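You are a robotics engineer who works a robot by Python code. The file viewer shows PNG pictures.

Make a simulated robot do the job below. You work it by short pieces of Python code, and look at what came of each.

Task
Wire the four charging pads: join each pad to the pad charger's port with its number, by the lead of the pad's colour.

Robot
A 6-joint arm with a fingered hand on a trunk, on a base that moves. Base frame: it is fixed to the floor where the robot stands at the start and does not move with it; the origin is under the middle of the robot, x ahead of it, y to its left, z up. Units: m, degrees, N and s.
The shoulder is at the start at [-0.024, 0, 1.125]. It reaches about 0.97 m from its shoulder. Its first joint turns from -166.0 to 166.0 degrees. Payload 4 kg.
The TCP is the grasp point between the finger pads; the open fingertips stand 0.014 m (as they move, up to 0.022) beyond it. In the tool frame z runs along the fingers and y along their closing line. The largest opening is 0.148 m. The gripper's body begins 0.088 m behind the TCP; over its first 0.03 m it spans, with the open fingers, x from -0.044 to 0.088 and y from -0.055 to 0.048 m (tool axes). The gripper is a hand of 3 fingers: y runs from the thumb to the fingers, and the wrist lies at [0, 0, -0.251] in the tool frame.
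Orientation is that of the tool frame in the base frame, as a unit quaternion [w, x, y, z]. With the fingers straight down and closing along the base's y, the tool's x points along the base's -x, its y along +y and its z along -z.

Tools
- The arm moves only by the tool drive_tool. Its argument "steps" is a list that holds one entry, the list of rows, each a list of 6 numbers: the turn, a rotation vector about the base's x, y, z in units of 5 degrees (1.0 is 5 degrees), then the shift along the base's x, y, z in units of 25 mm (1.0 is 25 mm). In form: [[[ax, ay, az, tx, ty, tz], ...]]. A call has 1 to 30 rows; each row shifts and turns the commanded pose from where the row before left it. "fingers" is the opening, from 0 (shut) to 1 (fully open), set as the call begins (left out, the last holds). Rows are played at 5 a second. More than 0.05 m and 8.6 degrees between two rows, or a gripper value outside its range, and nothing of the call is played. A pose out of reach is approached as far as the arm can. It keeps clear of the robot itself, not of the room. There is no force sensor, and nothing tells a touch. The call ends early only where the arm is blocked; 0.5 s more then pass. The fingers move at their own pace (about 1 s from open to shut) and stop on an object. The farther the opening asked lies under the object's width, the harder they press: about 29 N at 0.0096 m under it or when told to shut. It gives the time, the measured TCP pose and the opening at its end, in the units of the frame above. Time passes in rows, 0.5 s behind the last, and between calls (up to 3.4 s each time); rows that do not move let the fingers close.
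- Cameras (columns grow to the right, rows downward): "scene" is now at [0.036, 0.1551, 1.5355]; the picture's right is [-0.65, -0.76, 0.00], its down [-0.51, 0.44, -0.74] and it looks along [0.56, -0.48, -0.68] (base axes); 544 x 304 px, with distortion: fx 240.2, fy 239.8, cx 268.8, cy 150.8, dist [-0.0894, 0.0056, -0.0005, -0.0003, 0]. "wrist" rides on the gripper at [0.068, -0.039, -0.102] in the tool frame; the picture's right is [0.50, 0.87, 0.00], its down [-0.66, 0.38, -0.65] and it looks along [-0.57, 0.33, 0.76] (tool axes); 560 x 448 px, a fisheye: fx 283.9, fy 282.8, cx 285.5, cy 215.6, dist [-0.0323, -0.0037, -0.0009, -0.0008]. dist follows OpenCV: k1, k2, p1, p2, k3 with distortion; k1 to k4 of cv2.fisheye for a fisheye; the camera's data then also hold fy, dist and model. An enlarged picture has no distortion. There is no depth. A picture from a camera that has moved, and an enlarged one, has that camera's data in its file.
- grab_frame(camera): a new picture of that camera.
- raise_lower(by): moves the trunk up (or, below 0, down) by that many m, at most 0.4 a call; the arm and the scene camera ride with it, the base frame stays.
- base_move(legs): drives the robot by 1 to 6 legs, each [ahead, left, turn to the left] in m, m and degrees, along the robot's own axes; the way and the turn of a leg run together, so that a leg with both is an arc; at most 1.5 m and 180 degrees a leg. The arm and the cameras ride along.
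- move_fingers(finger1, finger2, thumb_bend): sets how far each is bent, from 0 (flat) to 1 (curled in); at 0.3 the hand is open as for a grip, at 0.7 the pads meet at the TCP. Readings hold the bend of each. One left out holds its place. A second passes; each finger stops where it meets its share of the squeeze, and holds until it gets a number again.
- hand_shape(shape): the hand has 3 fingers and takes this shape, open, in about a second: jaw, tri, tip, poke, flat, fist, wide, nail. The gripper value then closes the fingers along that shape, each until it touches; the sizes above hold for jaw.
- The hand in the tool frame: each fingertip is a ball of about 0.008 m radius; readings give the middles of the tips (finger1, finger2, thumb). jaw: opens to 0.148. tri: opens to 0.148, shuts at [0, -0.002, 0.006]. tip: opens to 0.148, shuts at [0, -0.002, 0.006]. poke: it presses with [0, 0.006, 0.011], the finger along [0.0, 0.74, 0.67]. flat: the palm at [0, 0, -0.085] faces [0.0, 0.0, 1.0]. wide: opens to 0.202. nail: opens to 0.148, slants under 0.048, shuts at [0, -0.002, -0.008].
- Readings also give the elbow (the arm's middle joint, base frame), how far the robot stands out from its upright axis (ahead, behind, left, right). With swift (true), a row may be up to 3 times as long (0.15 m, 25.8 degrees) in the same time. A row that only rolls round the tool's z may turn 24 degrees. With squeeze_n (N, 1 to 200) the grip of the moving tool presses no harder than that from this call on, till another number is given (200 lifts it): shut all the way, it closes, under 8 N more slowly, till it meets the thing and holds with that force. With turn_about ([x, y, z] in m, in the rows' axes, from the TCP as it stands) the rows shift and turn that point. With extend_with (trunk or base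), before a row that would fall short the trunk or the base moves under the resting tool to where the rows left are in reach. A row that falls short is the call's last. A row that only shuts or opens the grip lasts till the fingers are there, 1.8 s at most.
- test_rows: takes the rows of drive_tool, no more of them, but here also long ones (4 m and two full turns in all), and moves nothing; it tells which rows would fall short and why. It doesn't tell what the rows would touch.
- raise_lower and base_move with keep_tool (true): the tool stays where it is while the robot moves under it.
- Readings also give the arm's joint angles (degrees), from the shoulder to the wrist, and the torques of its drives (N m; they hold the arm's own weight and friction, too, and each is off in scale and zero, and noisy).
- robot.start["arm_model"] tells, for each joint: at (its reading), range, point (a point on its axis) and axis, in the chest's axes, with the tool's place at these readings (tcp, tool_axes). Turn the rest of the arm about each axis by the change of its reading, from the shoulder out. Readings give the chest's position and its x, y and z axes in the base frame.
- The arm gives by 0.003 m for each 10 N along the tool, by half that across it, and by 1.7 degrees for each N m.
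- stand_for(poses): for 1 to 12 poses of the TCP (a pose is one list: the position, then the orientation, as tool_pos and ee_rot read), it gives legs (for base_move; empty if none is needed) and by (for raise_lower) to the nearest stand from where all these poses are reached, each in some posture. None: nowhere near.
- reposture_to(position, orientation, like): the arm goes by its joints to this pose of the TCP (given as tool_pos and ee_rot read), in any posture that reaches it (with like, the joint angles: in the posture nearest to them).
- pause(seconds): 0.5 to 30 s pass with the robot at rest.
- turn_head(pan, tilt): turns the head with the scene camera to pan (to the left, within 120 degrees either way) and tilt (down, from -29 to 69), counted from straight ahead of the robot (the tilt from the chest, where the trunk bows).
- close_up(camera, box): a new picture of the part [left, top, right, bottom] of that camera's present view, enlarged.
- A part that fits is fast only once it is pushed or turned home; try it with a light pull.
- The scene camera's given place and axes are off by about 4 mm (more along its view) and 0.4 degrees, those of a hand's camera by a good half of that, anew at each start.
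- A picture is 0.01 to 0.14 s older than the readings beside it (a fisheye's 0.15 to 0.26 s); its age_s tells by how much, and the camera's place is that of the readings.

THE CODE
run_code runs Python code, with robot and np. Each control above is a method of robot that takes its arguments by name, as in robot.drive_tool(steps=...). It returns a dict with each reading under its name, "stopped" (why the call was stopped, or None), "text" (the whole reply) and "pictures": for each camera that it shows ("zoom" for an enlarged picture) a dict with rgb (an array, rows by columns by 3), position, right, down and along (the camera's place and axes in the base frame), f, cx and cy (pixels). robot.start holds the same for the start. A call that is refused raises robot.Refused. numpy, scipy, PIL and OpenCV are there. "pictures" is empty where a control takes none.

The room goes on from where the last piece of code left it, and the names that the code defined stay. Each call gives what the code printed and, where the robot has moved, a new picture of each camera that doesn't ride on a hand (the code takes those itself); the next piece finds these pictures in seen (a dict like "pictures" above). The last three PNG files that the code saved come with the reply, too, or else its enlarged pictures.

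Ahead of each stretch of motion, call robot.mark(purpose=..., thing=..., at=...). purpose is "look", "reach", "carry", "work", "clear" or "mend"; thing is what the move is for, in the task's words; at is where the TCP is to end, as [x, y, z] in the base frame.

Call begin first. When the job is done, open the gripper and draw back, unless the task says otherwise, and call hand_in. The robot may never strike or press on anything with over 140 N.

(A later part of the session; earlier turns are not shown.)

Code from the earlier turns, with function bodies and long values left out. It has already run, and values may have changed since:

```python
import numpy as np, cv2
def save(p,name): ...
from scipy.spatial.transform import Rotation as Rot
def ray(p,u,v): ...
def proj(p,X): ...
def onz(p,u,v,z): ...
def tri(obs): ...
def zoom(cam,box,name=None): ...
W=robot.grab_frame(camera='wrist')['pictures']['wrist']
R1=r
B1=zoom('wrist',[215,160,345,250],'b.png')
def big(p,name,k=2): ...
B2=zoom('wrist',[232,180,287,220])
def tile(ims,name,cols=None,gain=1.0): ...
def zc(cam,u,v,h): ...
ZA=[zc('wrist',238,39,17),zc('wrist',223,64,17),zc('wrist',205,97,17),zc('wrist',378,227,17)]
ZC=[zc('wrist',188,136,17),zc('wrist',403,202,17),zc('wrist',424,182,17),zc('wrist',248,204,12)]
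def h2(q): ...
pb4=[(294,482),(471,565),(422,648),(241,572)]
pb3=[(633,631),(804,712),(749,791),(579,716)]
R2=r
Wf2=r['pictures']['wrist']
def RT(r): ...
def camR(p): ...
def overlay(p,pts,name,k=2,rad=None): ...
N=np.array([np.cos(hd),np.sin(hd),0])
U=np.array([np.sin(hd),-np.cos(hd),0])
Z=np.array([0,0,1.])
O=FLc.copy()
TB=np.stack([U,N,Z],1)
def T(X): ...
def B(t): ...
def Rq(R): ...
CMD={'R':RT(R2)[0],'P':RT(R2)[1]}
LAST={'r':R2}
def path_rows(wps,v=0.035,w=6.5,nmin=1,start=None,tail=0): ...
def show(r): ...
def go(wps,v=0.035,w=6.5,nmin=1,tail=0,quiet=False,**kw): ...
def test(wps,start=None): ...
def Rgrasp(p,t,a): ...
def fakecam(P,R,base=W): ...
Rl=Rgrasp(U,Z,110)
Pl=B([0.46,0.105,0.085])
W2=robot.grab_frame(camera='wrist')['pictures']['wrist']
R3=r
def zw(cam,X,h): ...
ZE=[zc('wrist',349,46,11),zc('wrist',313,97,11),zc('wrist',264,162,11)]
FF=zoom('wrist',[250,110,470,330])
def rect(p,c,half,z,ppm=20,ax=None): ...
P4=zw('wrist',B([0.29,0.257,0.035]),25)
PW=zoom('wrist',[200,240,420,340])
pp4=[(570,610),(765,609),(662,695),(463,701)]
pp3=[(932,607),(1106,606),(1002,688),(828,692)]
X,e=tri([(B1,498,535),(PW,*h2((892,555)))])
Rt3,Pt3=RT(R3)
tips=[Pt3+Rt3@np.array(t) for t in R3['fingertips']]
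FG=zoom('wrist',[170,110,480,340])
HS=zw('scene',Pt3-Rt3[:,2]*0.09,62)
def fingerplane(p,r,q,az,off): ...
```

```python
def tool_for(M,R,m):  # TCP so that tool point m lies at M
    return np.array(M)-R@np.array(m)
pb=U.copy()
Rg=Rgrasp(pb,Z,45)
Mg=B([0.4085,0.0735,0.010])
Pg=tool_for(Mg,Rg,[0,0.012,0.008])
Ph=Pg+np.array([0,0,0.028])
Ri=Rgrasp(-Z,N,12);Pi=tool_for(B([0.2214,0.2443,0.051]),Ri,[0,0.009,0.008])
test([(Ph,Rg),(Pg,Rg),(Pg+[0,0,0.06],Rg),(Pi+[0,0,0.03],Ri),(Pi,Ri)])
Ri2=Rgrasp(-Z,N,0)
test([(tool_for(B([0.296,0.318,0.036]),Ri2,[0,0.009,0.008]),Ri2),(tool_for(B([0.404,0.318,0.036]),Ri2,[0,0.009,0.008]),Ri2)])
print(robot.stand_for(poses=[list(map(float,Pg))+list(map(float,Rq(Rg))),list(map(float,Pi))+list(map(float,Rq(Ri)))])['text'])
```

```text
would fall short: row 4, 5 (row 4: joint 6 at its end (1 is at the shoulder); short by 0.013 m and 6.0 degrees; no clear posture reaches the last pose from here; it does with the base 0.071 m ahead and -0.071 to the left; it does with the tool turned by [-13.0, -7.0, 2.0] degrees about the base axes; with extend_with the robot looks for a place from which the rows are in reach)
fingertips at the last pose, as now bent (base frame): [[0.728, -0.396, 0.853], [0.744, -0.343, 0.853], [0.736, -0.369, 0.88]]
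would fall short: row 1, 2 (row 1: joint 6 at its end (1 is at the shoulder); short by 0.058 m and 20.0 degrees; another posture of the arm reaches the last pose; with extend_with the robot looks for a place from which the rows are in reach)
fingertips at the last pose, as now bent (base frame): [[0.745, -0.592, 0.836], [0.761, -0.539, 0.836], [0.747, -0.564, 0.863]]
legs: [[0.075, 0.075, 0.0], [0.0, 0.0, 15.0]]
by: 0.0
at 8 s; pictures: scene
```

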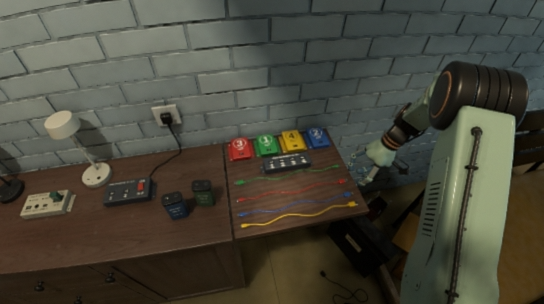

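```python
from scipy.optimize import least_squares
AM=robot.start['arm_model'];JI=[0,1,3,4,5,6]
def fk(q,r=None,pts=None):
    r=r or LAST['r']
    R_=np.eye(3);t=np.zeros(3);js=[]
    for j in range(7):
        js.append(R_@np.array(AM['point'][j])+t)
        if j==2: continue
        ax=np.array(AM['axis'][j]);pt=np.array(AM['point'][j])
        Rj=Rot.from_rotvec(ax/np.linalg.norm(ax)*np.radians(q[j]-AM['at'][j])).as_matrix()
        t=R_@(pt-Rj@pt)+t;R_=R_@Rj
    C=np.array(r['chest axes']).T;c=np.array(r['chest position'])
    return C@(R_@np.array(AM['tcp'])+t)+c,C@R_@np.array(AM['tool_axes']).T,[C@j+c for j in js]
def ik(P,R,q0,r=None):
    q=np.array(q0,float)
    def f(x):
        q[JI]=x;p,R_,_=fk(q,r);return np.concatenate([(p-P)*10,Rot.from_matrix(R_@R.T).as_rotvec()])
    s=least_squares(f,q[JI].copy());q[JI]=s.x;return q.round(1),round(float(np.linalg.norm(s.fun)),4)
p_,R_,_=fk(R3['joint angles']);print(p_-R3['tool_pos'],Rot.from_matrix(R_@Rt3.T).magnitude())
RZ=Rot.from_euler('z',-120,degrees=True).as_matrix()
def Rv(p,t,a): return Rgrasp(p,t,a)@RZ      # finger1 is the free finger, thumb and finger2 pinch
def mv(r,z): return RZ.T@np.array([0,r/2,z])
for nm,M,p,t,a,q7 in [('yA',[0.409,0.032,0.01],U,Z,45,150),('yA55',[0.409,0.032,0.01],U,Z,55,150),('bA',[0.409,0.072,0.01],U,Z,45,150),('rA',[0.413,0.127,0.01],U,Z,45,150),('gC',[0.42,0.195,0.01],U,Z,45,150),('gA',[0.07,0.195,0.01],-U,Z,45,-40),('yC',[0.05,0.035,0.01],-U,Z,45,-40),
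    ('port4',[0.301,0.244,0.051],-Z,N,12,50),('port1',[0.181,0.244,0.051],-Z,N,12,50),('port4 25',[0.301,0.244,0.051],-Z,N,25,50),('pad2 wall',[0.404,0.318,0.035],-Z,N,0,50),('pad3 wall',[0.079,0.318,0.035],-Z,N,0,50),('pad2 rob',[0.404,0.318,0.035],-Z,-N,30,-120),('pad3 rob',[0.079,0.318,0.035],-Z,-N,30,-120)]:
    R_=Rv(p,t,a);P_=tool_for(B(M),R_,mv(0.0185,0.008));q0=[0,40,0,90,0,50,q7]
    print(nm,ik(P_,R_,q0))
```

```text
[-0.001  -0.0001  0.0001] 0.0020780623862906786
yA (array([ -0.4,  43. ,   0. , 121.2, -81.6,  45.7, 228.4]), 0.0)
yA55 (array([  4.5,  38.7,   0. , 122.4, -78.3,  35.1, 220.2]), 0.0)
bA (array([ -0.4,  44.9,   0. , 113.5, -76.2,  46.8, 220.6]), 0.0)
rA (array([  0.1,  48.3,   0. , 102.2, -69.7,  48.9, 210.3]), 0.0)
gC (array([  0.7,  54.1,   0. ,  86.2, -62.5,  52.7, 198. ]), 0.0)
gA (array([  1. ,  54.1,   0. ,  86.1,  61.3,  53.9, -78.7]), 0.0)
yC (array([  -1.3,   43.1,    0. ,  120.6,   82.3,   45.3, -107.6]), 0.0)
port4 (array([ 5.5, 59.4,  0. , 52.6, -0.5, 72.4, 54.5]), 0.0)
port1 (array([-4.7, 59.1,  0. , 53.1,  0.3, 72.2, 64.4]), 0.0)
port4 25 (array([  5. ,  79.9,   0. ,  12.1,  -1.6, 103.1,  54.6]), 0.0427)
pad2 wall (array([13.5, 71.9,  0. , 27.9,  1.9, 72.8, 45.8]), 0.0)
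pad3 wall (array([-12.8,  70.3,   0. ,  31.3,  -1.8,  71. ,  73.1]), 0.0)
pad2 rob (array([  16.8,   49. ,    0. ,   85.8,   49.7,   13.5, -182.5]), 0.0)
pad3 rob (array([-15.8,  48.5,   0. ,  86.8, -50. ,  12.4, -58.2]), 0.0)
at 8 s; pictures: none, as the robot has not moved
```

```python
def jpath(qa,qb,n=9):
    for s in np.linspace(0,1,n):
        q=np.array(qa)*(1-s)+np.array(qb)*s;p,R_,js=fk(q)
        Rvv=R_@RZ.T
        print(round(s,2),'tcp',(T(p)*1000).round(),'z',(Rvv[:,2]@TB).round(2),'third',(-Rvv[:,1]@TB).round(2),'wrist',(T(js[5])*1000).round())
R_=Rv(U,Z,45);Pa=tool_for(B([0.39,0.09,0.08]),R_,mv(0.0185,0.008));qa,e=ik(Pa,R_,[0,44,0,113,104,-47,40]);print(qa,e)
R_=Rv(-Z,N,15);Pb=tool_for(B([0.25,0.17,0.09]),R_,mv(0.0185,0.008));qb,e=ik(Pb,R_,[0,50,0,60,0,70,55]);print(qb,e)
jpath(qa,qb)
print()
jpath(R3['joint angles'],qa)
for base_u,base_n in [(0.232,-0.343),(0.30,-0.27),(0.33,-0.25),(0.36,-0.25),(0.40,-0.25)]:
    rr=dict(R3);rr['chest position']=np.array(R3['chest position'])+(base_u-0.232)*U+(base_n+0.343)*N
    out=[]
    for u_ in (0.221,0.261,0.301):
        R_=Rgrasp(-Z,N,15);out.append(ik(tool_for(B([u_,0.244,0.051]),R_,[0,0.009,0.008]),R_,[0,50,0,60,0,70,-170],rr)[0][6])
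    print(base_u,base_n,out)
print('floor cord in table frame',[T([x,y,0]).round(2) for x,y in [(0.195,-0.56),(0.44,-0.52),(-0.084,-0.424),(0.228,-0.67)]])
FL=zoom('scene',[290,230,420,303]);big(FL,'a.png')
```

```text
[ -2.8  36.2   0.  112.7 113.5 -50.8  29.1] 0.0
[ 1.3 45.2  0.  75.9 -0.2 66.4 58.6] 0.0
0.0 tcp [390.  90.  92.] z [ 0.71  0.   -0.71] third [0.71 0.   0.71] wrist [213.  90. 270.]
0.12 tcp [359. 189.  83.] z [ 0.57  0.3  -0.77] third [0.78 0.09 0.62] wrist [217. 113. 275.]
0.25 tcp [308. 262.  84.] z [ 0.35  0.51 -0.79] third [0.81 0.26 0.53] wrist [220. 135. 281.]
0.38 tcp [249. 304.  87.] z [ 0.1   0.59 -0.8 ] third [0.76 0.47 0.44] wrist [224. 156. 289.]
0.5 tcp [199. 312.  88.] z [-0.12  0.54 -0.83] third [0.64 0.69 0.35] wrist [229. 176. 297.]
0.62 tcp [169. 293.  84.] z [-0.26  0.39 -0.88] third [0.45 0.86 0.25] wrist [234. 195. 306.]
0.75 tcp [168. 258.  79.] z [-0.28  0.18 -0.94] third [0.25 0.96 0.11] wrist [239. 213. 315.]
0.88 tcp [197. 218.  80.] z [-0.19 -0.05 -0.98] third [ 0.08  0.99 -0.07] wrist [244. 230. 326.]
1.0 tcp [250. 180.  95.] z [-0.   -0.26 -0.97] third [-0.    0.97 -0.26] wrist [250. 246. 337.]

0.0 tcp [460. 105.  67.] z [-0.35 -0.   -0.94] third [-0.47 -0.87  0.17] wrist [547. 105. 302.]
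0.12 tcp [433. 167.  60.] z [-0.28  0.2  -0.94] third [-0.82 -0.56  0.13] wrist [503. 117. 296.]
0.25 tcp [415. 215.  60.] z [-0.18  0.36 -0.92] third [-0.98 -0.1   0.15] wrist [459. 125. 290.]
0.38 tcp [406. 245.  62.] z [-0.04  0.46 -0.89] third [-0.89  0.39  0.24] wrist [415. 129. 284.]
0.5 tcp [404. 254.  65.] z [ 0.13  0.5  -0.86] third [-0.56  0.75  0.35] wrist [372. 128. 280.]
0.62 tcp [405. 241.  68.] z [ 0.3   0.47 -0.83] third [-0.09  0.88  0.46] wrist [330. 124. 276.]
0.75 tcp [406. 208.  71.] z [ 0.46  0.36 -0.81] third [0.36 0.75 0.55] wrist [289. 116. 273.]
0.88 tcp [402. 156.  78.] z [ 0.6   0.2  -0.77] third [0.66 0.42 0.63] wrist [250. 105. 271.]
1.0 tcp [390.  90.  92.] z [ 0.71  0.   -0.71] third [0.71 0.   0.71] wrist [213.  90. 270.]
0.232 -0.343 [np.float64(-178.9), np.float64(-182.1), np.float64(-185.3)]
0.3 -0.27 [np.float64(-173.0), np.float64(-176.4), np.float64(-179.9)]
0.33 -0.25 [np.float64(-170.2), np.float64(-173.7), np.float64(-177.2)]
0.36 -0.25 [np.float64(-167.6), np.float64(-171.1), np.float64(-174.6)]
0.4 -0.25 [np.float64(-164.2), np.float64(-167.6), np.float64(-171.1)]
floor cord in table frame [array([ 0.56, -0.22, -0.8 ]), array([ 0.45, -0.  , -0.8 ]), array([ 0.51, -0.53, -0.8 ]), array([ 0.66, -0.16, -0.8 ])]
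at 8 s; pictures: a.png
```

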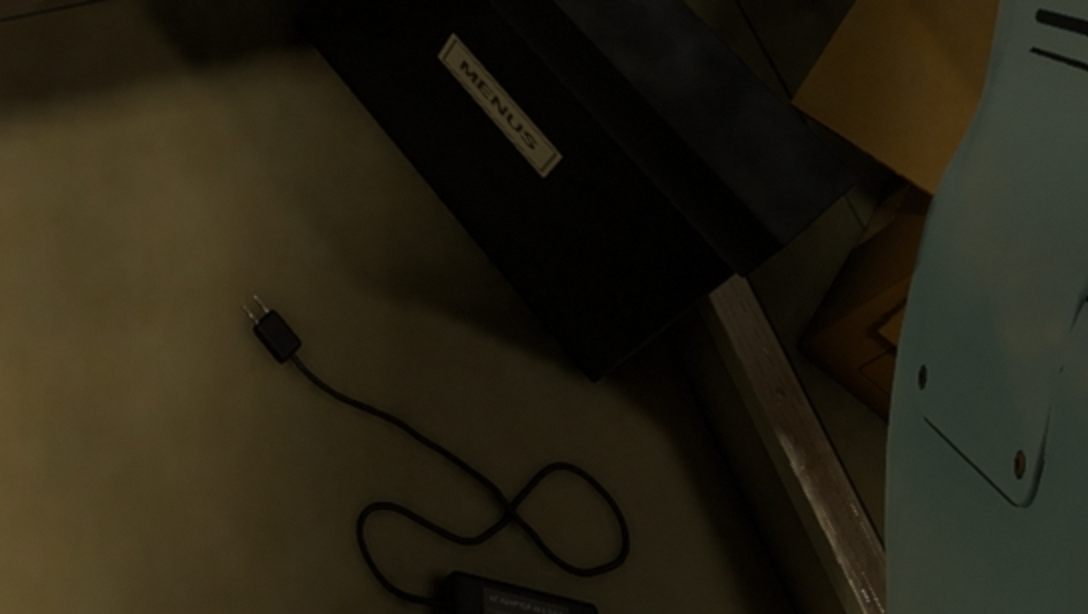

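```python
def ease(n,e=2.5):
    t=np.linspace(0,n,2001);vel=np.minimum(1,np.minimum(t,n-t)/e+0.15);c=np.concatenate([[0],np.cumsum((vel[1:]+vel[:-1])/2)]);c/=c[-1]
    s=np.interp(np.arange(1,n+1),t,c);s[-1]=1;return s
def bez(pts,s):
    pts=[np.array(p,float) for p in pts]
    while len(pts)>1: pts=[a*(1-s)+b*s for a,b in zip(pts[:-1],pts[1:])]
    return pts[0]
def wrist_path(qa,qb,pts,Rend,n,start=None,sw=None):
    """wrist joints run straight from qa to qb while the TCP follows a Bezier curve"""
    P0,R0=start or (CMD['P'],CMD['R'])
    qa=np.array(qa,float);qb=np.array(qb,float);out=[];q=qa.copy();qs=[]
    E0=Rot.from_matrix(R0@fk(qa)[1].T).as_rotvec();E1=Rot.from_matrix(Rend@fk(qb)[1].T).as_rotvec()
    for s in ease(n):
        p=bez([P0]+list(pts),s);s2=sw(s) if sw else s;q[4:]=qa[4:]*(1-s2)+qb[4:]*s2
        def f(x):
            q[[0,1,3]]=x;return fk(q)[0]-p
        q[[0,1,3]]=least_squares(f,q[[0,1,3]].copy()).x
        out.append((p,Rot.from_rotvec(E0*(1-s)+E1*s).as_matrix()@fk(q)[1]));qs.append(q.copy())
    rows=[];pp,rp=P0,R0
    for p,r_ in out:
        rows.append([float(a) for a in np.concatenate([np.degrees(Rot.from_matrix(r_@rp.T).as_rotvec())/5,(p-pp)/0.025])]);pp,rp=p,r_
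    a=np.array(rows);print('max turn',5*np.linalg.norm(a[:,:3],axis=1).max(),'max step',25*np.linalg.norm(a[:,3:],axis=1).max())
    return rows,out,np.array(qs)
AG=45
Rg=Rv(U,Z,AG)
Mg=B([0.4085,0.0725,0.010])
Pg=tool_for(Mg,Rg,mv(0.024,0.008));Ph=Pg+np.array([0,0,0.03])
qb,e=ik(Ph,Rg,[0,44,0,113,104,-47,40]);print(qb,e)
rows,out,qs=wrist_path(R3['joint angles'],qb,[B([0.42,0.16,0.10]),B([0.40,0.12,0.085]),Ph],Rg,24)
print(qs[::3].round(0))
print(robot.test_rows(steps=[rows])['text'])
```

```text
[ -0.2  40.3   0.  115.  106.4 -47.5  36.4] 0.0
max turn 11.297188906979896 max step 8.316080849854474
[[  33.   43.    0.   90.   27.   54. -138.]
 [  32.   38.    0.  100.   37.   41. -116.]
 [  29.   33.    0.  109.   48.   27.  -92.]
 [  24.   29.    0.  116.   59.   13.  -68.]
 [  19.   28.    0.  121.   70.   -1.  -44.]
 [  12.   29.    0.  123.   81.  -15.  -20.]
 [   6.   32.    0.  122.   91.  -28.    4.]
 [   1.   38.    0.  117.  102.  -42.   28.]]
every row is in reach
fingertips at the last pose, as now bent (base frame): [[0.515, -0.529, 0.871], [0.498, -0.488, 0.837], [0.507, -0.49, 0.875]]
at 8 s; pictures: scene
```

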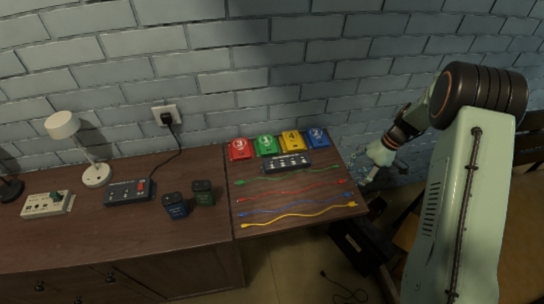

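```python
def run_rows(rows,Pend,Rend,**kw):
    r=robot.drive_tool(steps=[rows],**kw)
    CMD['P'],CMD['R']=np.array(Pend),Rend;LAST['r']=r;show(r)
    if r['stopped'] or 'short' in r['text']: print(r['text'])
    return r
def wgrab(): return robot.grab_frame(camera='wrist')['pictures']['wrist']
robot.mark(purpose='reach',thing='wide plug of the blue lead',at=list(map(float,Pg)))
r=run_rows(rows+[[0.]*6],Ph,Rg,fingers=0.21,swift=True)
R4=r;W4=wgrab();big(W4,'a.png')
Z4=zw('wrist',B([0.418,0.072,0.004]),55);big(Z4,'b.png')
S4=zw('scene',B([0.38,0.072,0.05]),50);big(S4,'c.png')
```

```text
t 12.7 tcp(T) [411.1295  71.08    55.9   ] err mm(T) [-0.199  -1.42    1.7579] rot err [ 0.1089 -0.4313 -0.0996] stopped None
 bend [0.62, 0.62, 0.62] tips [[0.0199, 0.0123, 0.0062], [-0.0203, 0.0113, 0.0062], [-0.0006, -0.0238, 0.0063]] 
 q [-0.5, 40.3, 0.0, 115.2, 106.1, -47.9, 37.1] tau [1.57, -19.16, 0.13, -3.52, -0.28, -1.06, -0.11]
at 13 s; pictures: scene, a.png, b.png, c.png
```

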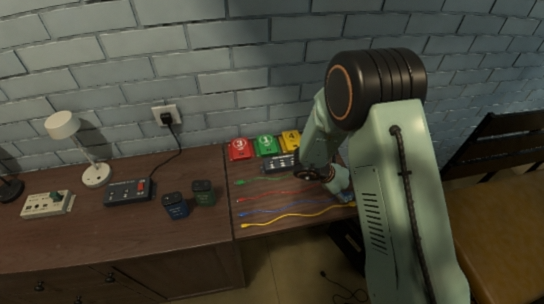

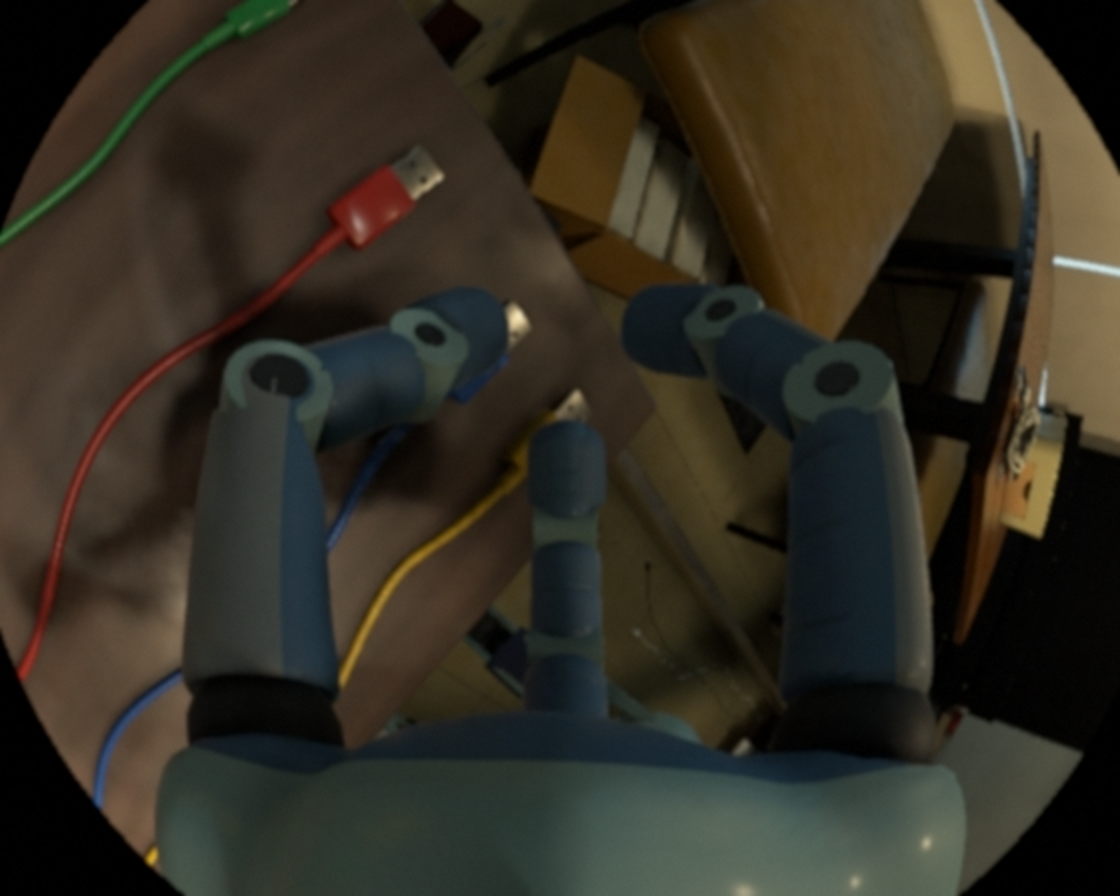

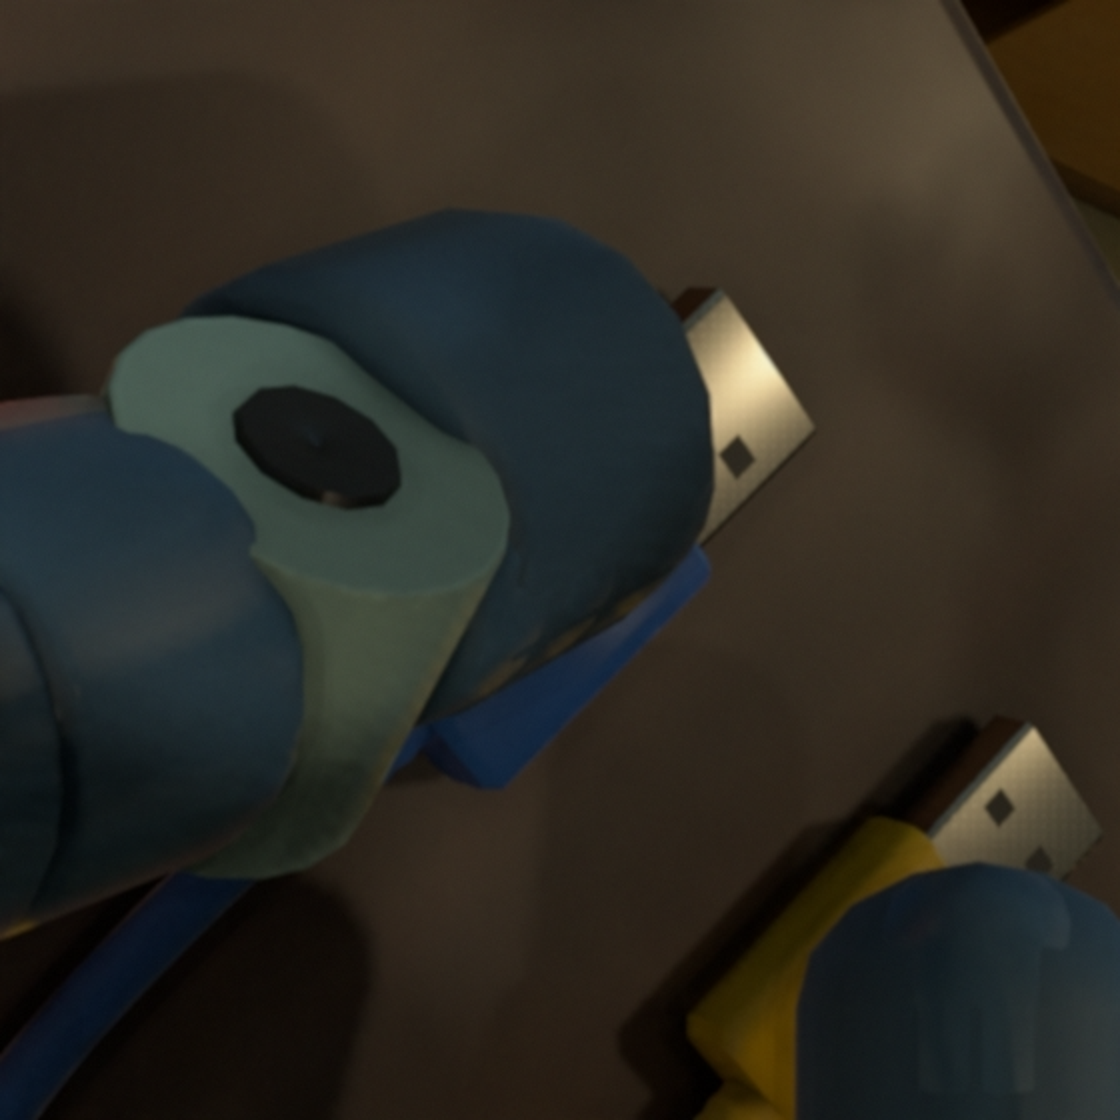

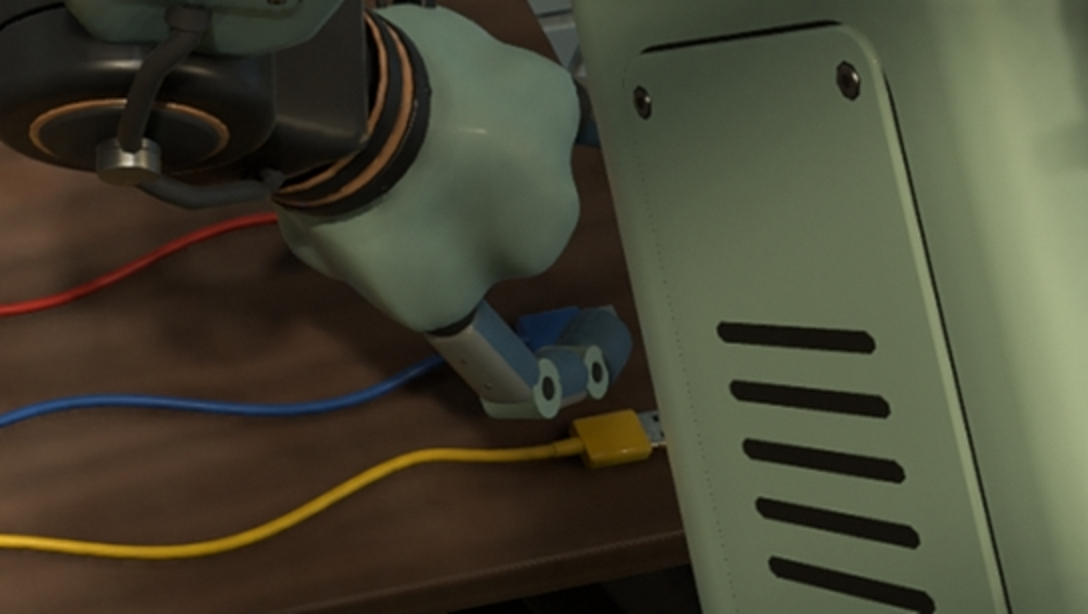

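```python
Z4r=zc('wrist',205,90,22);Z4g=zc('wrist',135,20,19.9);Z4y=zc('wrist',283,205,16);Z4b=zc('wrist',255,165,16)
tile([Z4r,Z4g,Z4y,Z4b],'a.png',2,1.4)
Rt4,Pt4=RT(R4)
print(Rt4.T@(W4['position']-Pt4),Rt4.T@camR(W4))
print(T(onz(Z4,*h2((737,457)),0.798+0.0063))*1000,T(onz(Z4,*h2((1000,807)),0.798+0.0063))*1000)
for nm,q,az,off in [('f1 DIP',(720,309),30,-0.0095),('f1 PIP',(838,378),30,-0.0105),('th DIP',(430,334),-90,0.0095),('th PIP',(279,373),-90,0.0105)]:
    print(nm,fingerplane(W4,R4,h2(q),az,off))
tips=[Pt4+Rt4@np.array(t) for t in R4['fingertips']]
FG=zoom('wrist',[190,120,380,290]);overlay(FG,tips,'b.png',2,0.008)
```

```text
[ 0.0682 -0.042  -0.1016] [[ 0.5024 -0.6545 -0.5651]
 [ 0.8647  0.3815  0.3268]
 [ 0.0016 -0.6528  0.7575]]
[430.474  72.11    6.3  ] [430.8028  38.3904   6.3   ]
f1 DIP [37.6763 -1.6861]
f1 PIP [ 50.7187 -35.8381]
th DIP [ 38.3656 -12.8232]
th PIP [ 57.8945 -39.9186]
at 13 s; pictures: a.png, b.png
```

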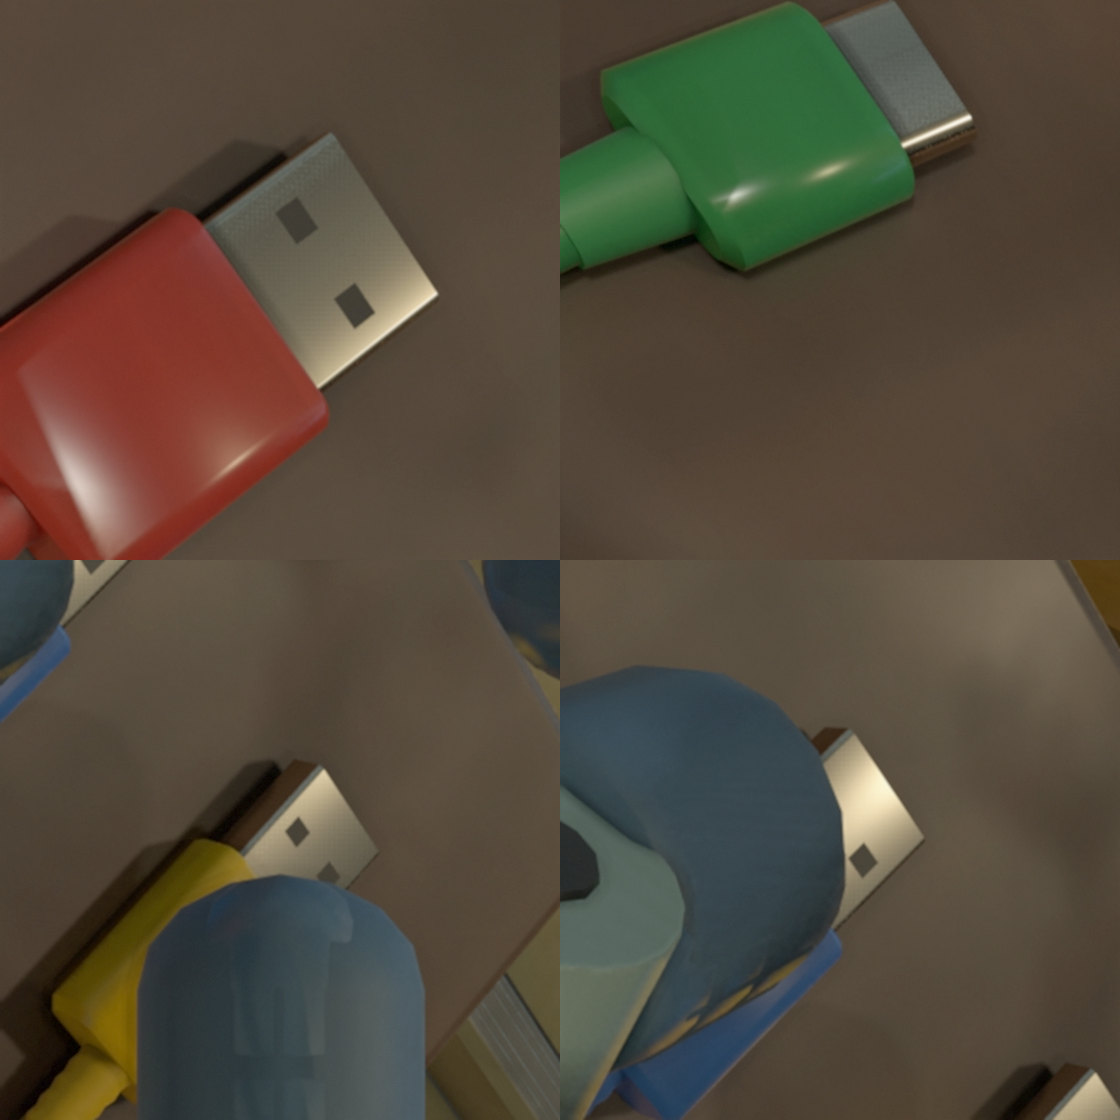

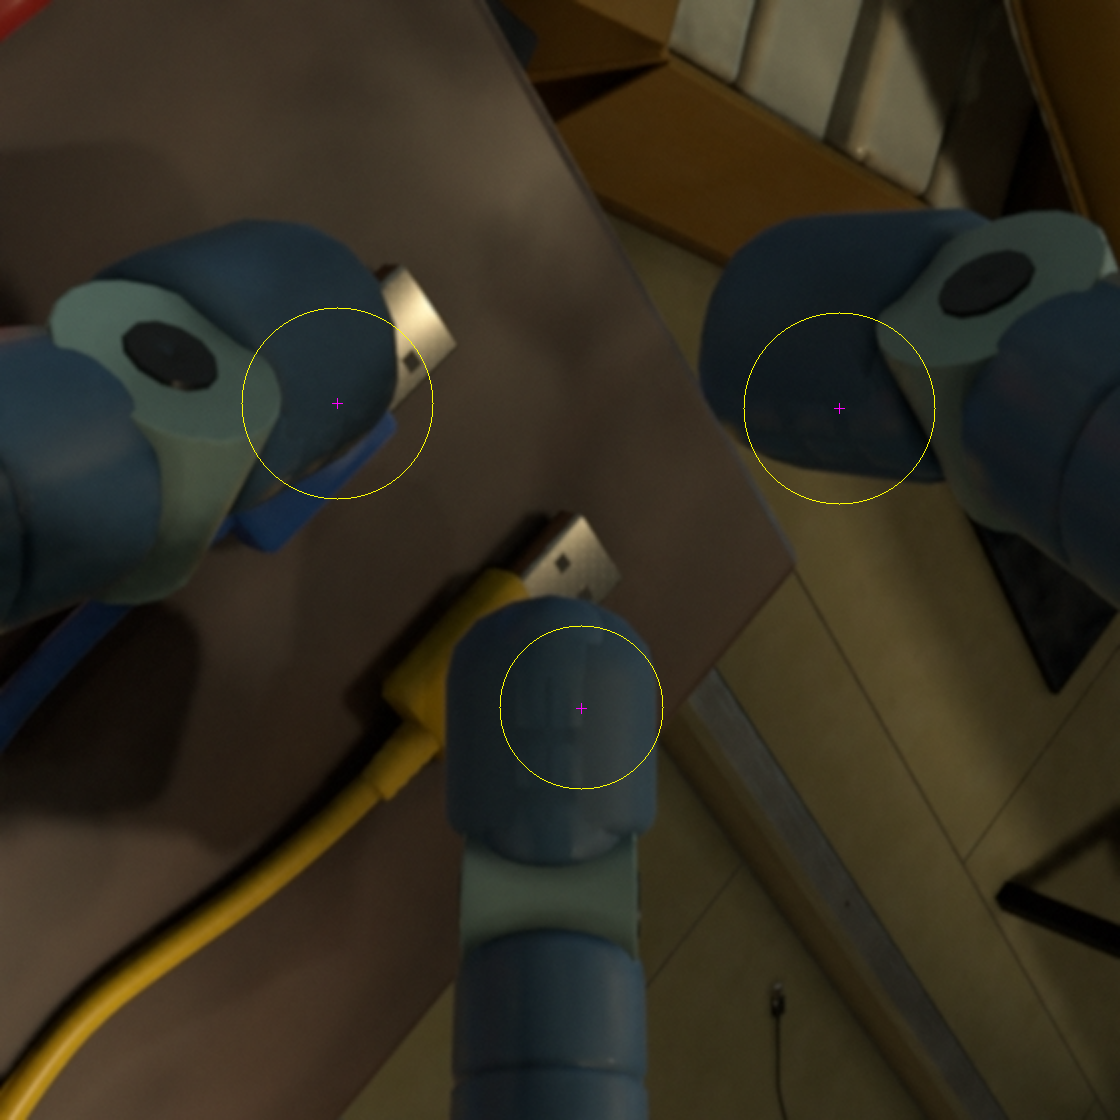

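```python
camT=np.array([0.0678,-0.0392,-0.1017])
a_=np.array([-0.5662,0.3269,0.7569]);a_/=np.linalg.norm(a_);r_=np.array([0.5,0.8660,0]);RcT=np.stack([r_,np.cross(a_,r_),a_],1)
def bearing(p,q):
    o,d=ray(p,*q);c=np.linalg.solve(camR(p),d);return c/np.linalg.norm(c)
def ortho(M):
    u_,_,v_=np.linalg.svd(M);return u_@v_
VIEWS={'v1':W,'v2':W2,'v4':W4}
OBS=[]
def addobs(name,view,p,q): OBS.append((name,view,bearing(p,q)))
for i,(a,b) in enumerate(list(zip(pb4,pp4))+list(zip(pb3,pp3))):
    addobs('pc%d'%i,'v1',B2,h2(a));addobs('pc%d'%i,'v2',P4,h2(b))
for nm,(pa,qa),(pb_,qb_) in [('y0',(ZA[0],(222,218)),(ZE[0],(376,290))),('y1',(ZA[0],(206,264)),(ZE[0],(315,384))),('b0',(ZA[1],(243,233)),(ZE[1],(372,290))),('b1',(ZA[1],(230,273)),(ZE[1],(328,358))),('r0',(ZA[2],(232,237)),(ZE[2],(359,280))),('r1',(ZA[2],(221,270)),(ZE[2],(327,329)))]:
    addobs(nm,'v1',pa,qa);addobs(nm,'v2',pb_,qb_)
addobs('r1','v4',Z4r,(297,221));addobs('r0','v4',Z4r,(355,306));addobs('y1','v4',Z4y,(297,272));addobs('b0','v4',Z4b,(303,300))
addobs('pad1','v1',B1,(302,459));addobs('pad1','v2',P4,h2((944,899)));addobs('pad3','v1',B1,(498,535));addobs('pad3','v2',PW,h2((892,555)))
addobs('corner','v1',W,h2((441,10)));addobs('corner','v4',FG,h2((794,570)))
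addobs('gCt','v1',ZC[0],(197,261));addobs('gCt','v4',Z4g,(333,3))
FH=zoom('wrist',[240,200,330,370]);FI=zc('wrist',140,187,34);FJ=zc('wrist',419,189,34)
tile([FH,FI,FJ],'a.png',2,1.5)
```

```text
at 13 s; pictures: a.png
```

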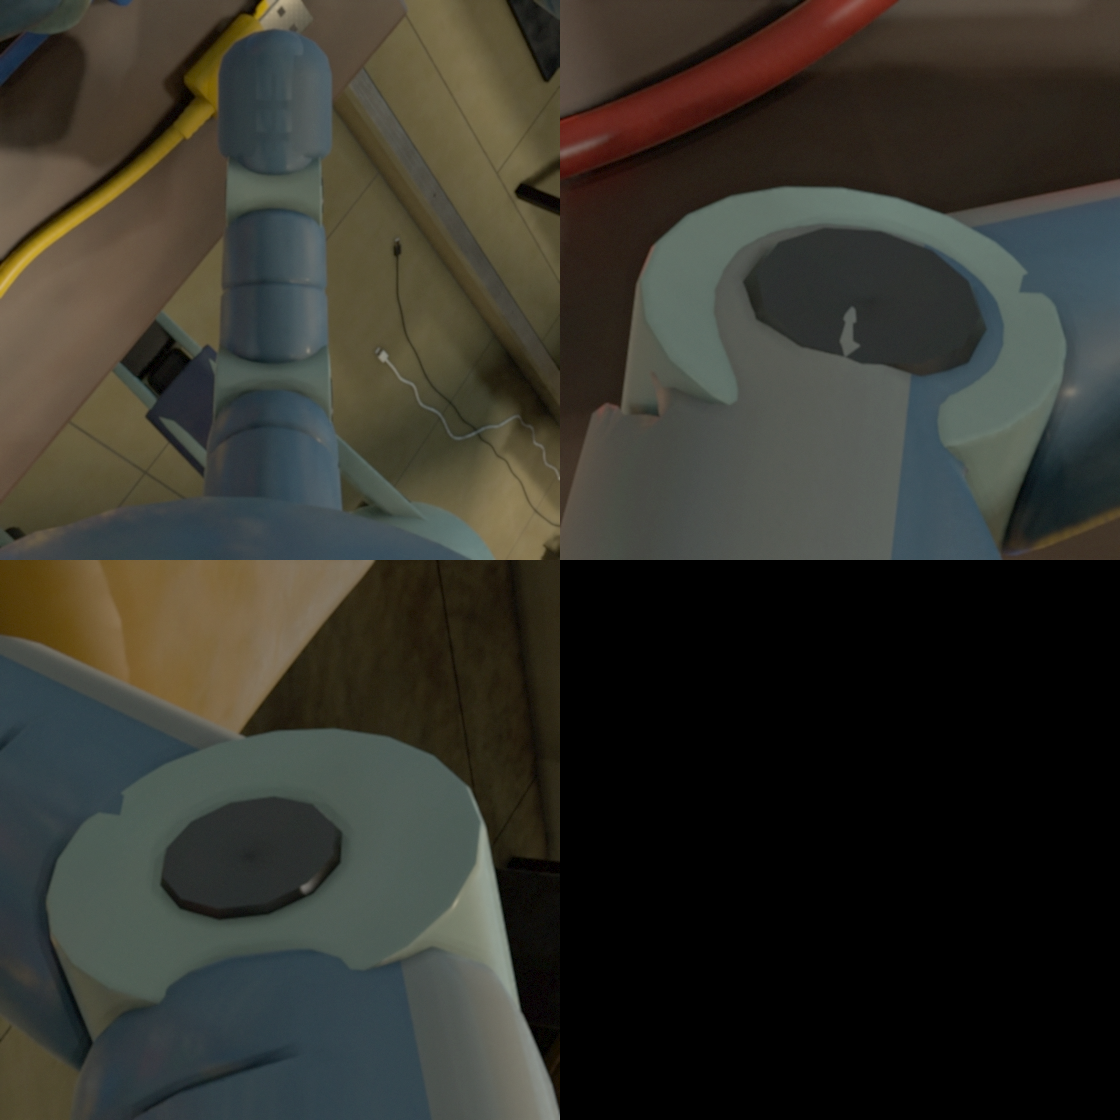

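```python
FOBS=[(bearing(FH,(275.3,90)),(0.024,0.006)),(bearing(FH,(274.3,195)),(0.036,-0.01)),(bearing(FH,(273,378)),(0.052,-0.04)),(bearing(FH,(272.5,480)),(0.046,-0.06))]
def ba(verbose=True,sp=0.0006,sr=0.12):
    vs=list(VIEWS);ps=sorted({o[0] for o in OBS});V0={v:(ortho(camR(VIEWS[v])),np.array(VIEWS[v]['position'])) for v in vs}
    X0=[]
    for n in ps:
        A=np.zeros((3,3));b=np.zeros(3)
        for nm,v,c in OBS:
            if nm==n: d=V0[v][0]@c;M=np.eye(3)-np.outer(d,d);A+=M;b+=M@V0[v][1]
        X0.append(np.linalg.solve(A,b))
    nv=len(vs)
    def cams(x):
        dR=Rot.from_rotvec(x[3:6]).as_matrix();C={}
        for i,v in enumerate(vs):
            R_,P_=V0[v];y=x[6+6*i:12+6*i];Rn=Rot.from_rotvec(y[3:]).as_matrix()
            C[v]=(Rn@R_@dR,P_+R_@x[:3]+y[:3])
        return C
    def f(x):
        C=cams(x);X=x[6+6*nv:].reshape(-1,3);res=[]
        for nm,v,c in OBS:
            d=C[v][0].T@(X[ps.index(nm)]-C[v][1]);res+=list((d/np.linalg.norm(d)-c)/(0.004 if nm in('corner','gCt') else 0.0007))
        dR=Rot.from_rotvec(x[3:6]).as_matrix();o=camT+RcT@x[:3];e=np.array([-0.8660,0.5,0]);m=np.array([0.5,0.8660,0])
        for c,(rr,zz) in FOBS:
            d=RcT@dR@c;L=np.linalg.norm(rr*e+zz*Z-o);res.append((o+L*d)@m/0.0002)
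        res+=list(x[:3]/0.0025)+list(np.degrees(x[3:6])/0.25)
        for i in range(nv): y=x[6+6*i:12+6*i];res+=list(y[:3]/sp)+list(np.degrees(y[3:])/sr)
        return np.array(res)
    s=least_squares(f,np.concatenate([np.zeros(6+6*nv),np.ravel(X0)]),x_scale=1e-3)
    x=s.x;cov=np.linalg.inv(s.jac.T@s.jac);sd=np.sqrt(np.diag(cov))
    PT={n:x[6+6*nv:].reshape(-1,3)[i] for i,n in enumerate(ps)}
    if verbose:
        print('cost',2*s.cost,'n',len(OBS));print('dt mm',x[:3]*1000,sd[:3]*1000,'dr deg',np.degrees(x[3:6]),np.degrees(sd[3:6]))
        for i,v in enumerate(vs): print(v,x[6+6*i:9+6*i]*1000,np.degrees(x[9+6*i:12+6*i]))
        for i,n in enumerate(ps): print(n,(T(PT[n])*1000).round(2),(sd[6+6*nv+3*i:9+6*nv+3*i]*1000).round(2))
    return x[:6],PT
DC,PT=ba()
def fix(p,dc=None):
    dc=DC if dc is None else dc
    R_=ortho(camR(p));q=dict(p);Rn=R_@Rot.from_rotvec(dc[3:]).as_matrix()
    q.update(position=np.array(p['position'])+R_@dc[:3],right=Rn[:,0],down=Rn[:,1],along=Rn[:,2]);return q
def attool(p,P_,R_):
    """picture p with its camera placed by tool pose (P_,R_) and the fitted mount"""
    Rc=R_@RcT;q=dict(p);q.update(position=P_+R_@camT,right=Rc[:,0],down=Rc[:,1],along=Rc[:,2]);return fix(q)
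def intool(p): return attool(p,np.zeros(3),np.eye(3))
overlay(intool(FG),[np.array(t) for t in R4['fingertips']],'b.png',2,0.008)
```

```text
cost 21.303527306779888 n 40
dt mm [1.1754 1.4366 0.5495] [0.5226 0.894  1.0881] dr deg [-0.1487 -0.007  -0.2295] [0.1782 0.1938 0.1695]
v1 [ 0.1678  0.1    -0.0204] [-0.0037 -0.0371 -0.1228]
v2 [-0.1919 -0.0089  0.3075] [ 0.0289 -0.0667 -0.0253]
v4 [ 0.0241 -0.0911 -0.2871] [0.0192 0.0473 0.1795]
b0 [429.75  70.56   7.61] [0.5  0.58 1.01]
b1 [429.81  76.46   7.78] [0.53 0.61 1.08]
corner [463.25   0.01   0.9 ] [1.69 1.22 2.26]
gCt [440.04 201.57   9.47] [1.82 3.05 5.12]
pad1 [186.45 318.68  24.53] [2.19 1.36 1.97]
pad3 [ 78.94 318.44  24.36] [2.83 1.81 2.33]
pc0 [310.3  238.47  36.44] [1.16 0.9  1.43]
pc1 [289.56 238.84  36.38] [1.24 0.93 1.48]
pc2 [289.26 252.08  36.19] [1.3  0.97 1.51]
pc3 [310.26 252.21  36.27] [1.23 0.94 1.45]
pc4 [270.75 238.6   36.3 ] [1.31 0.97 1.54]
pc5 [249.43 239.01  36.25] [1.41 1.02 1.6 ]
pc6 [249.27 252.26  36.22] [1.47 1.04 1.62]
pc7 [270.41 252.14  36.22] [1.38 1.   1.56]
r0 [434.63 125.63   8.52] [0.53 0.59 1.04]
r1 [434.71 131.57   8.57] [0.54 0.59 1.05]
y0 [430.87  30.65   7.71] [0.56 0.66 1.08]
y1 [430.48  36.71   7.15] [0.55 0.63 1.01]
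at 13 s; pictures: b.png
```

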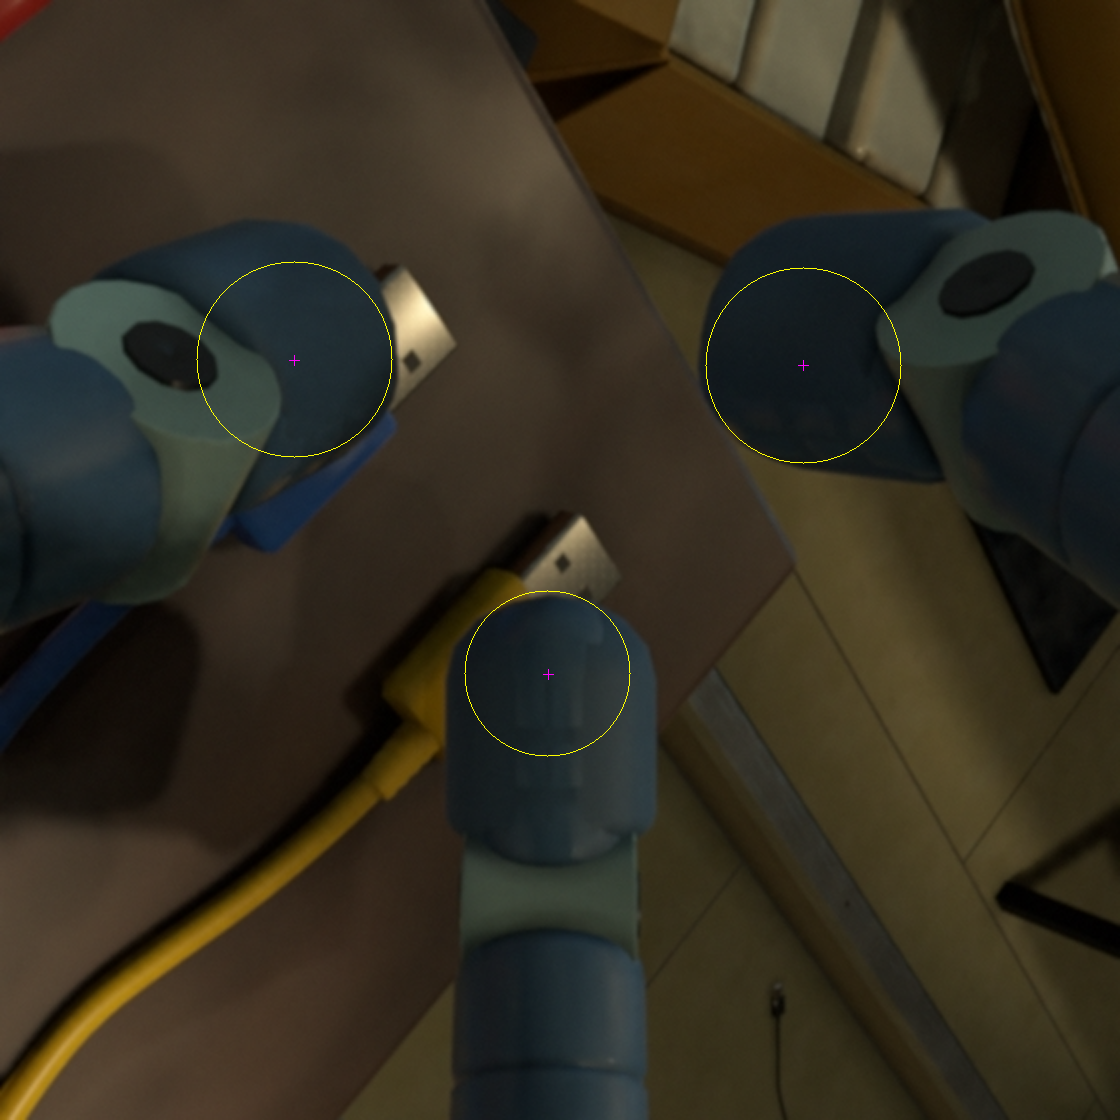

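```python
O[2]=0.7997
def tool_from_cam(p):
    R_=ortho(camR(p))@RcT.T;return np.array(p['position'])-R_@camT,R_
def cmp(p,r,Pc=None,Rc=None):
    Pc=CMD['P'] if Pc is None else Pc;Rc=CMD['R'] if Rc is None else Rc
    for nm,(P_,R_) in [('cam',tool_from_cam(p)),('read',RT(r)[::-1]),('fk',fk(r['joint angles'],r)[:2])]:
        print(' ',nm,((P_-Pc)@TB*1000).round(2),(np.degrees(Rot.from_matrix(R_@Rc.T).as_rotvec())@TB).round(2))
cmp(W4,R4);cmp(W2,R3,Pl,Rl);cmp(Wf2,R2,RT(R2)[1],RT(R2)[0]);cmp(W,R1,RT(R2)[1],RT(R2)[0])
ims=[rect(fix(p),c,(26,14),0.0063,20) for p,c in [(ZA[0],(0.42,0.034)),(ZA[1],(0.42,0.0735)),(ZA[2],(0.424,0.1286)),(Z4r,(0.424,0.1286))]]
for im in ims:
    for k in range(-25,26,5): cv2.line(im,(520+k*20,0),(520+k*20,12),(255,0,255),1)
    cv2.line(im,(0,280),(1040,280),(255,0,255),1)
tile(ims,'a.png',2,1.3)
```

```text
cam [-0.74  1.28  1.  ] [ 0.07 -0.38  0.09]
  read [-0.2  -1.42  1.76] [ 0.11 -0.43 -0.1 ]
  fk [-1.01 -0.7   0.43] [ 0.11 -0.41  0.05]
  cam [1.26 0.22 0.57] [-0.01  0.19  0.3 ]
  read [-0.12  0.54  0.2 ] [0.07 0.15 0.28]
  fk [ 0.29 -0.4   0.27] [0.04 0.25 0.22]
  cam [ 1.05 -1.07  0.35] [-0.17  0.09  0.12]
  read [0. 0. 0.] [0. 0. 0.]
  fk [-0.33 -0.84  0.07] [-0.13  0.11  0.13]
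  cam [ 1.05 -1.08  0.25] [-0.17  0.09  0.12]
  read [ 0.03 -0.1   0.  ] [0. 0. 0.]
  fk [-0.33 -0.84  0.07] [-0.13  0.11  0.13]
at 13 s; pictures: none, as the robot has not moved
```

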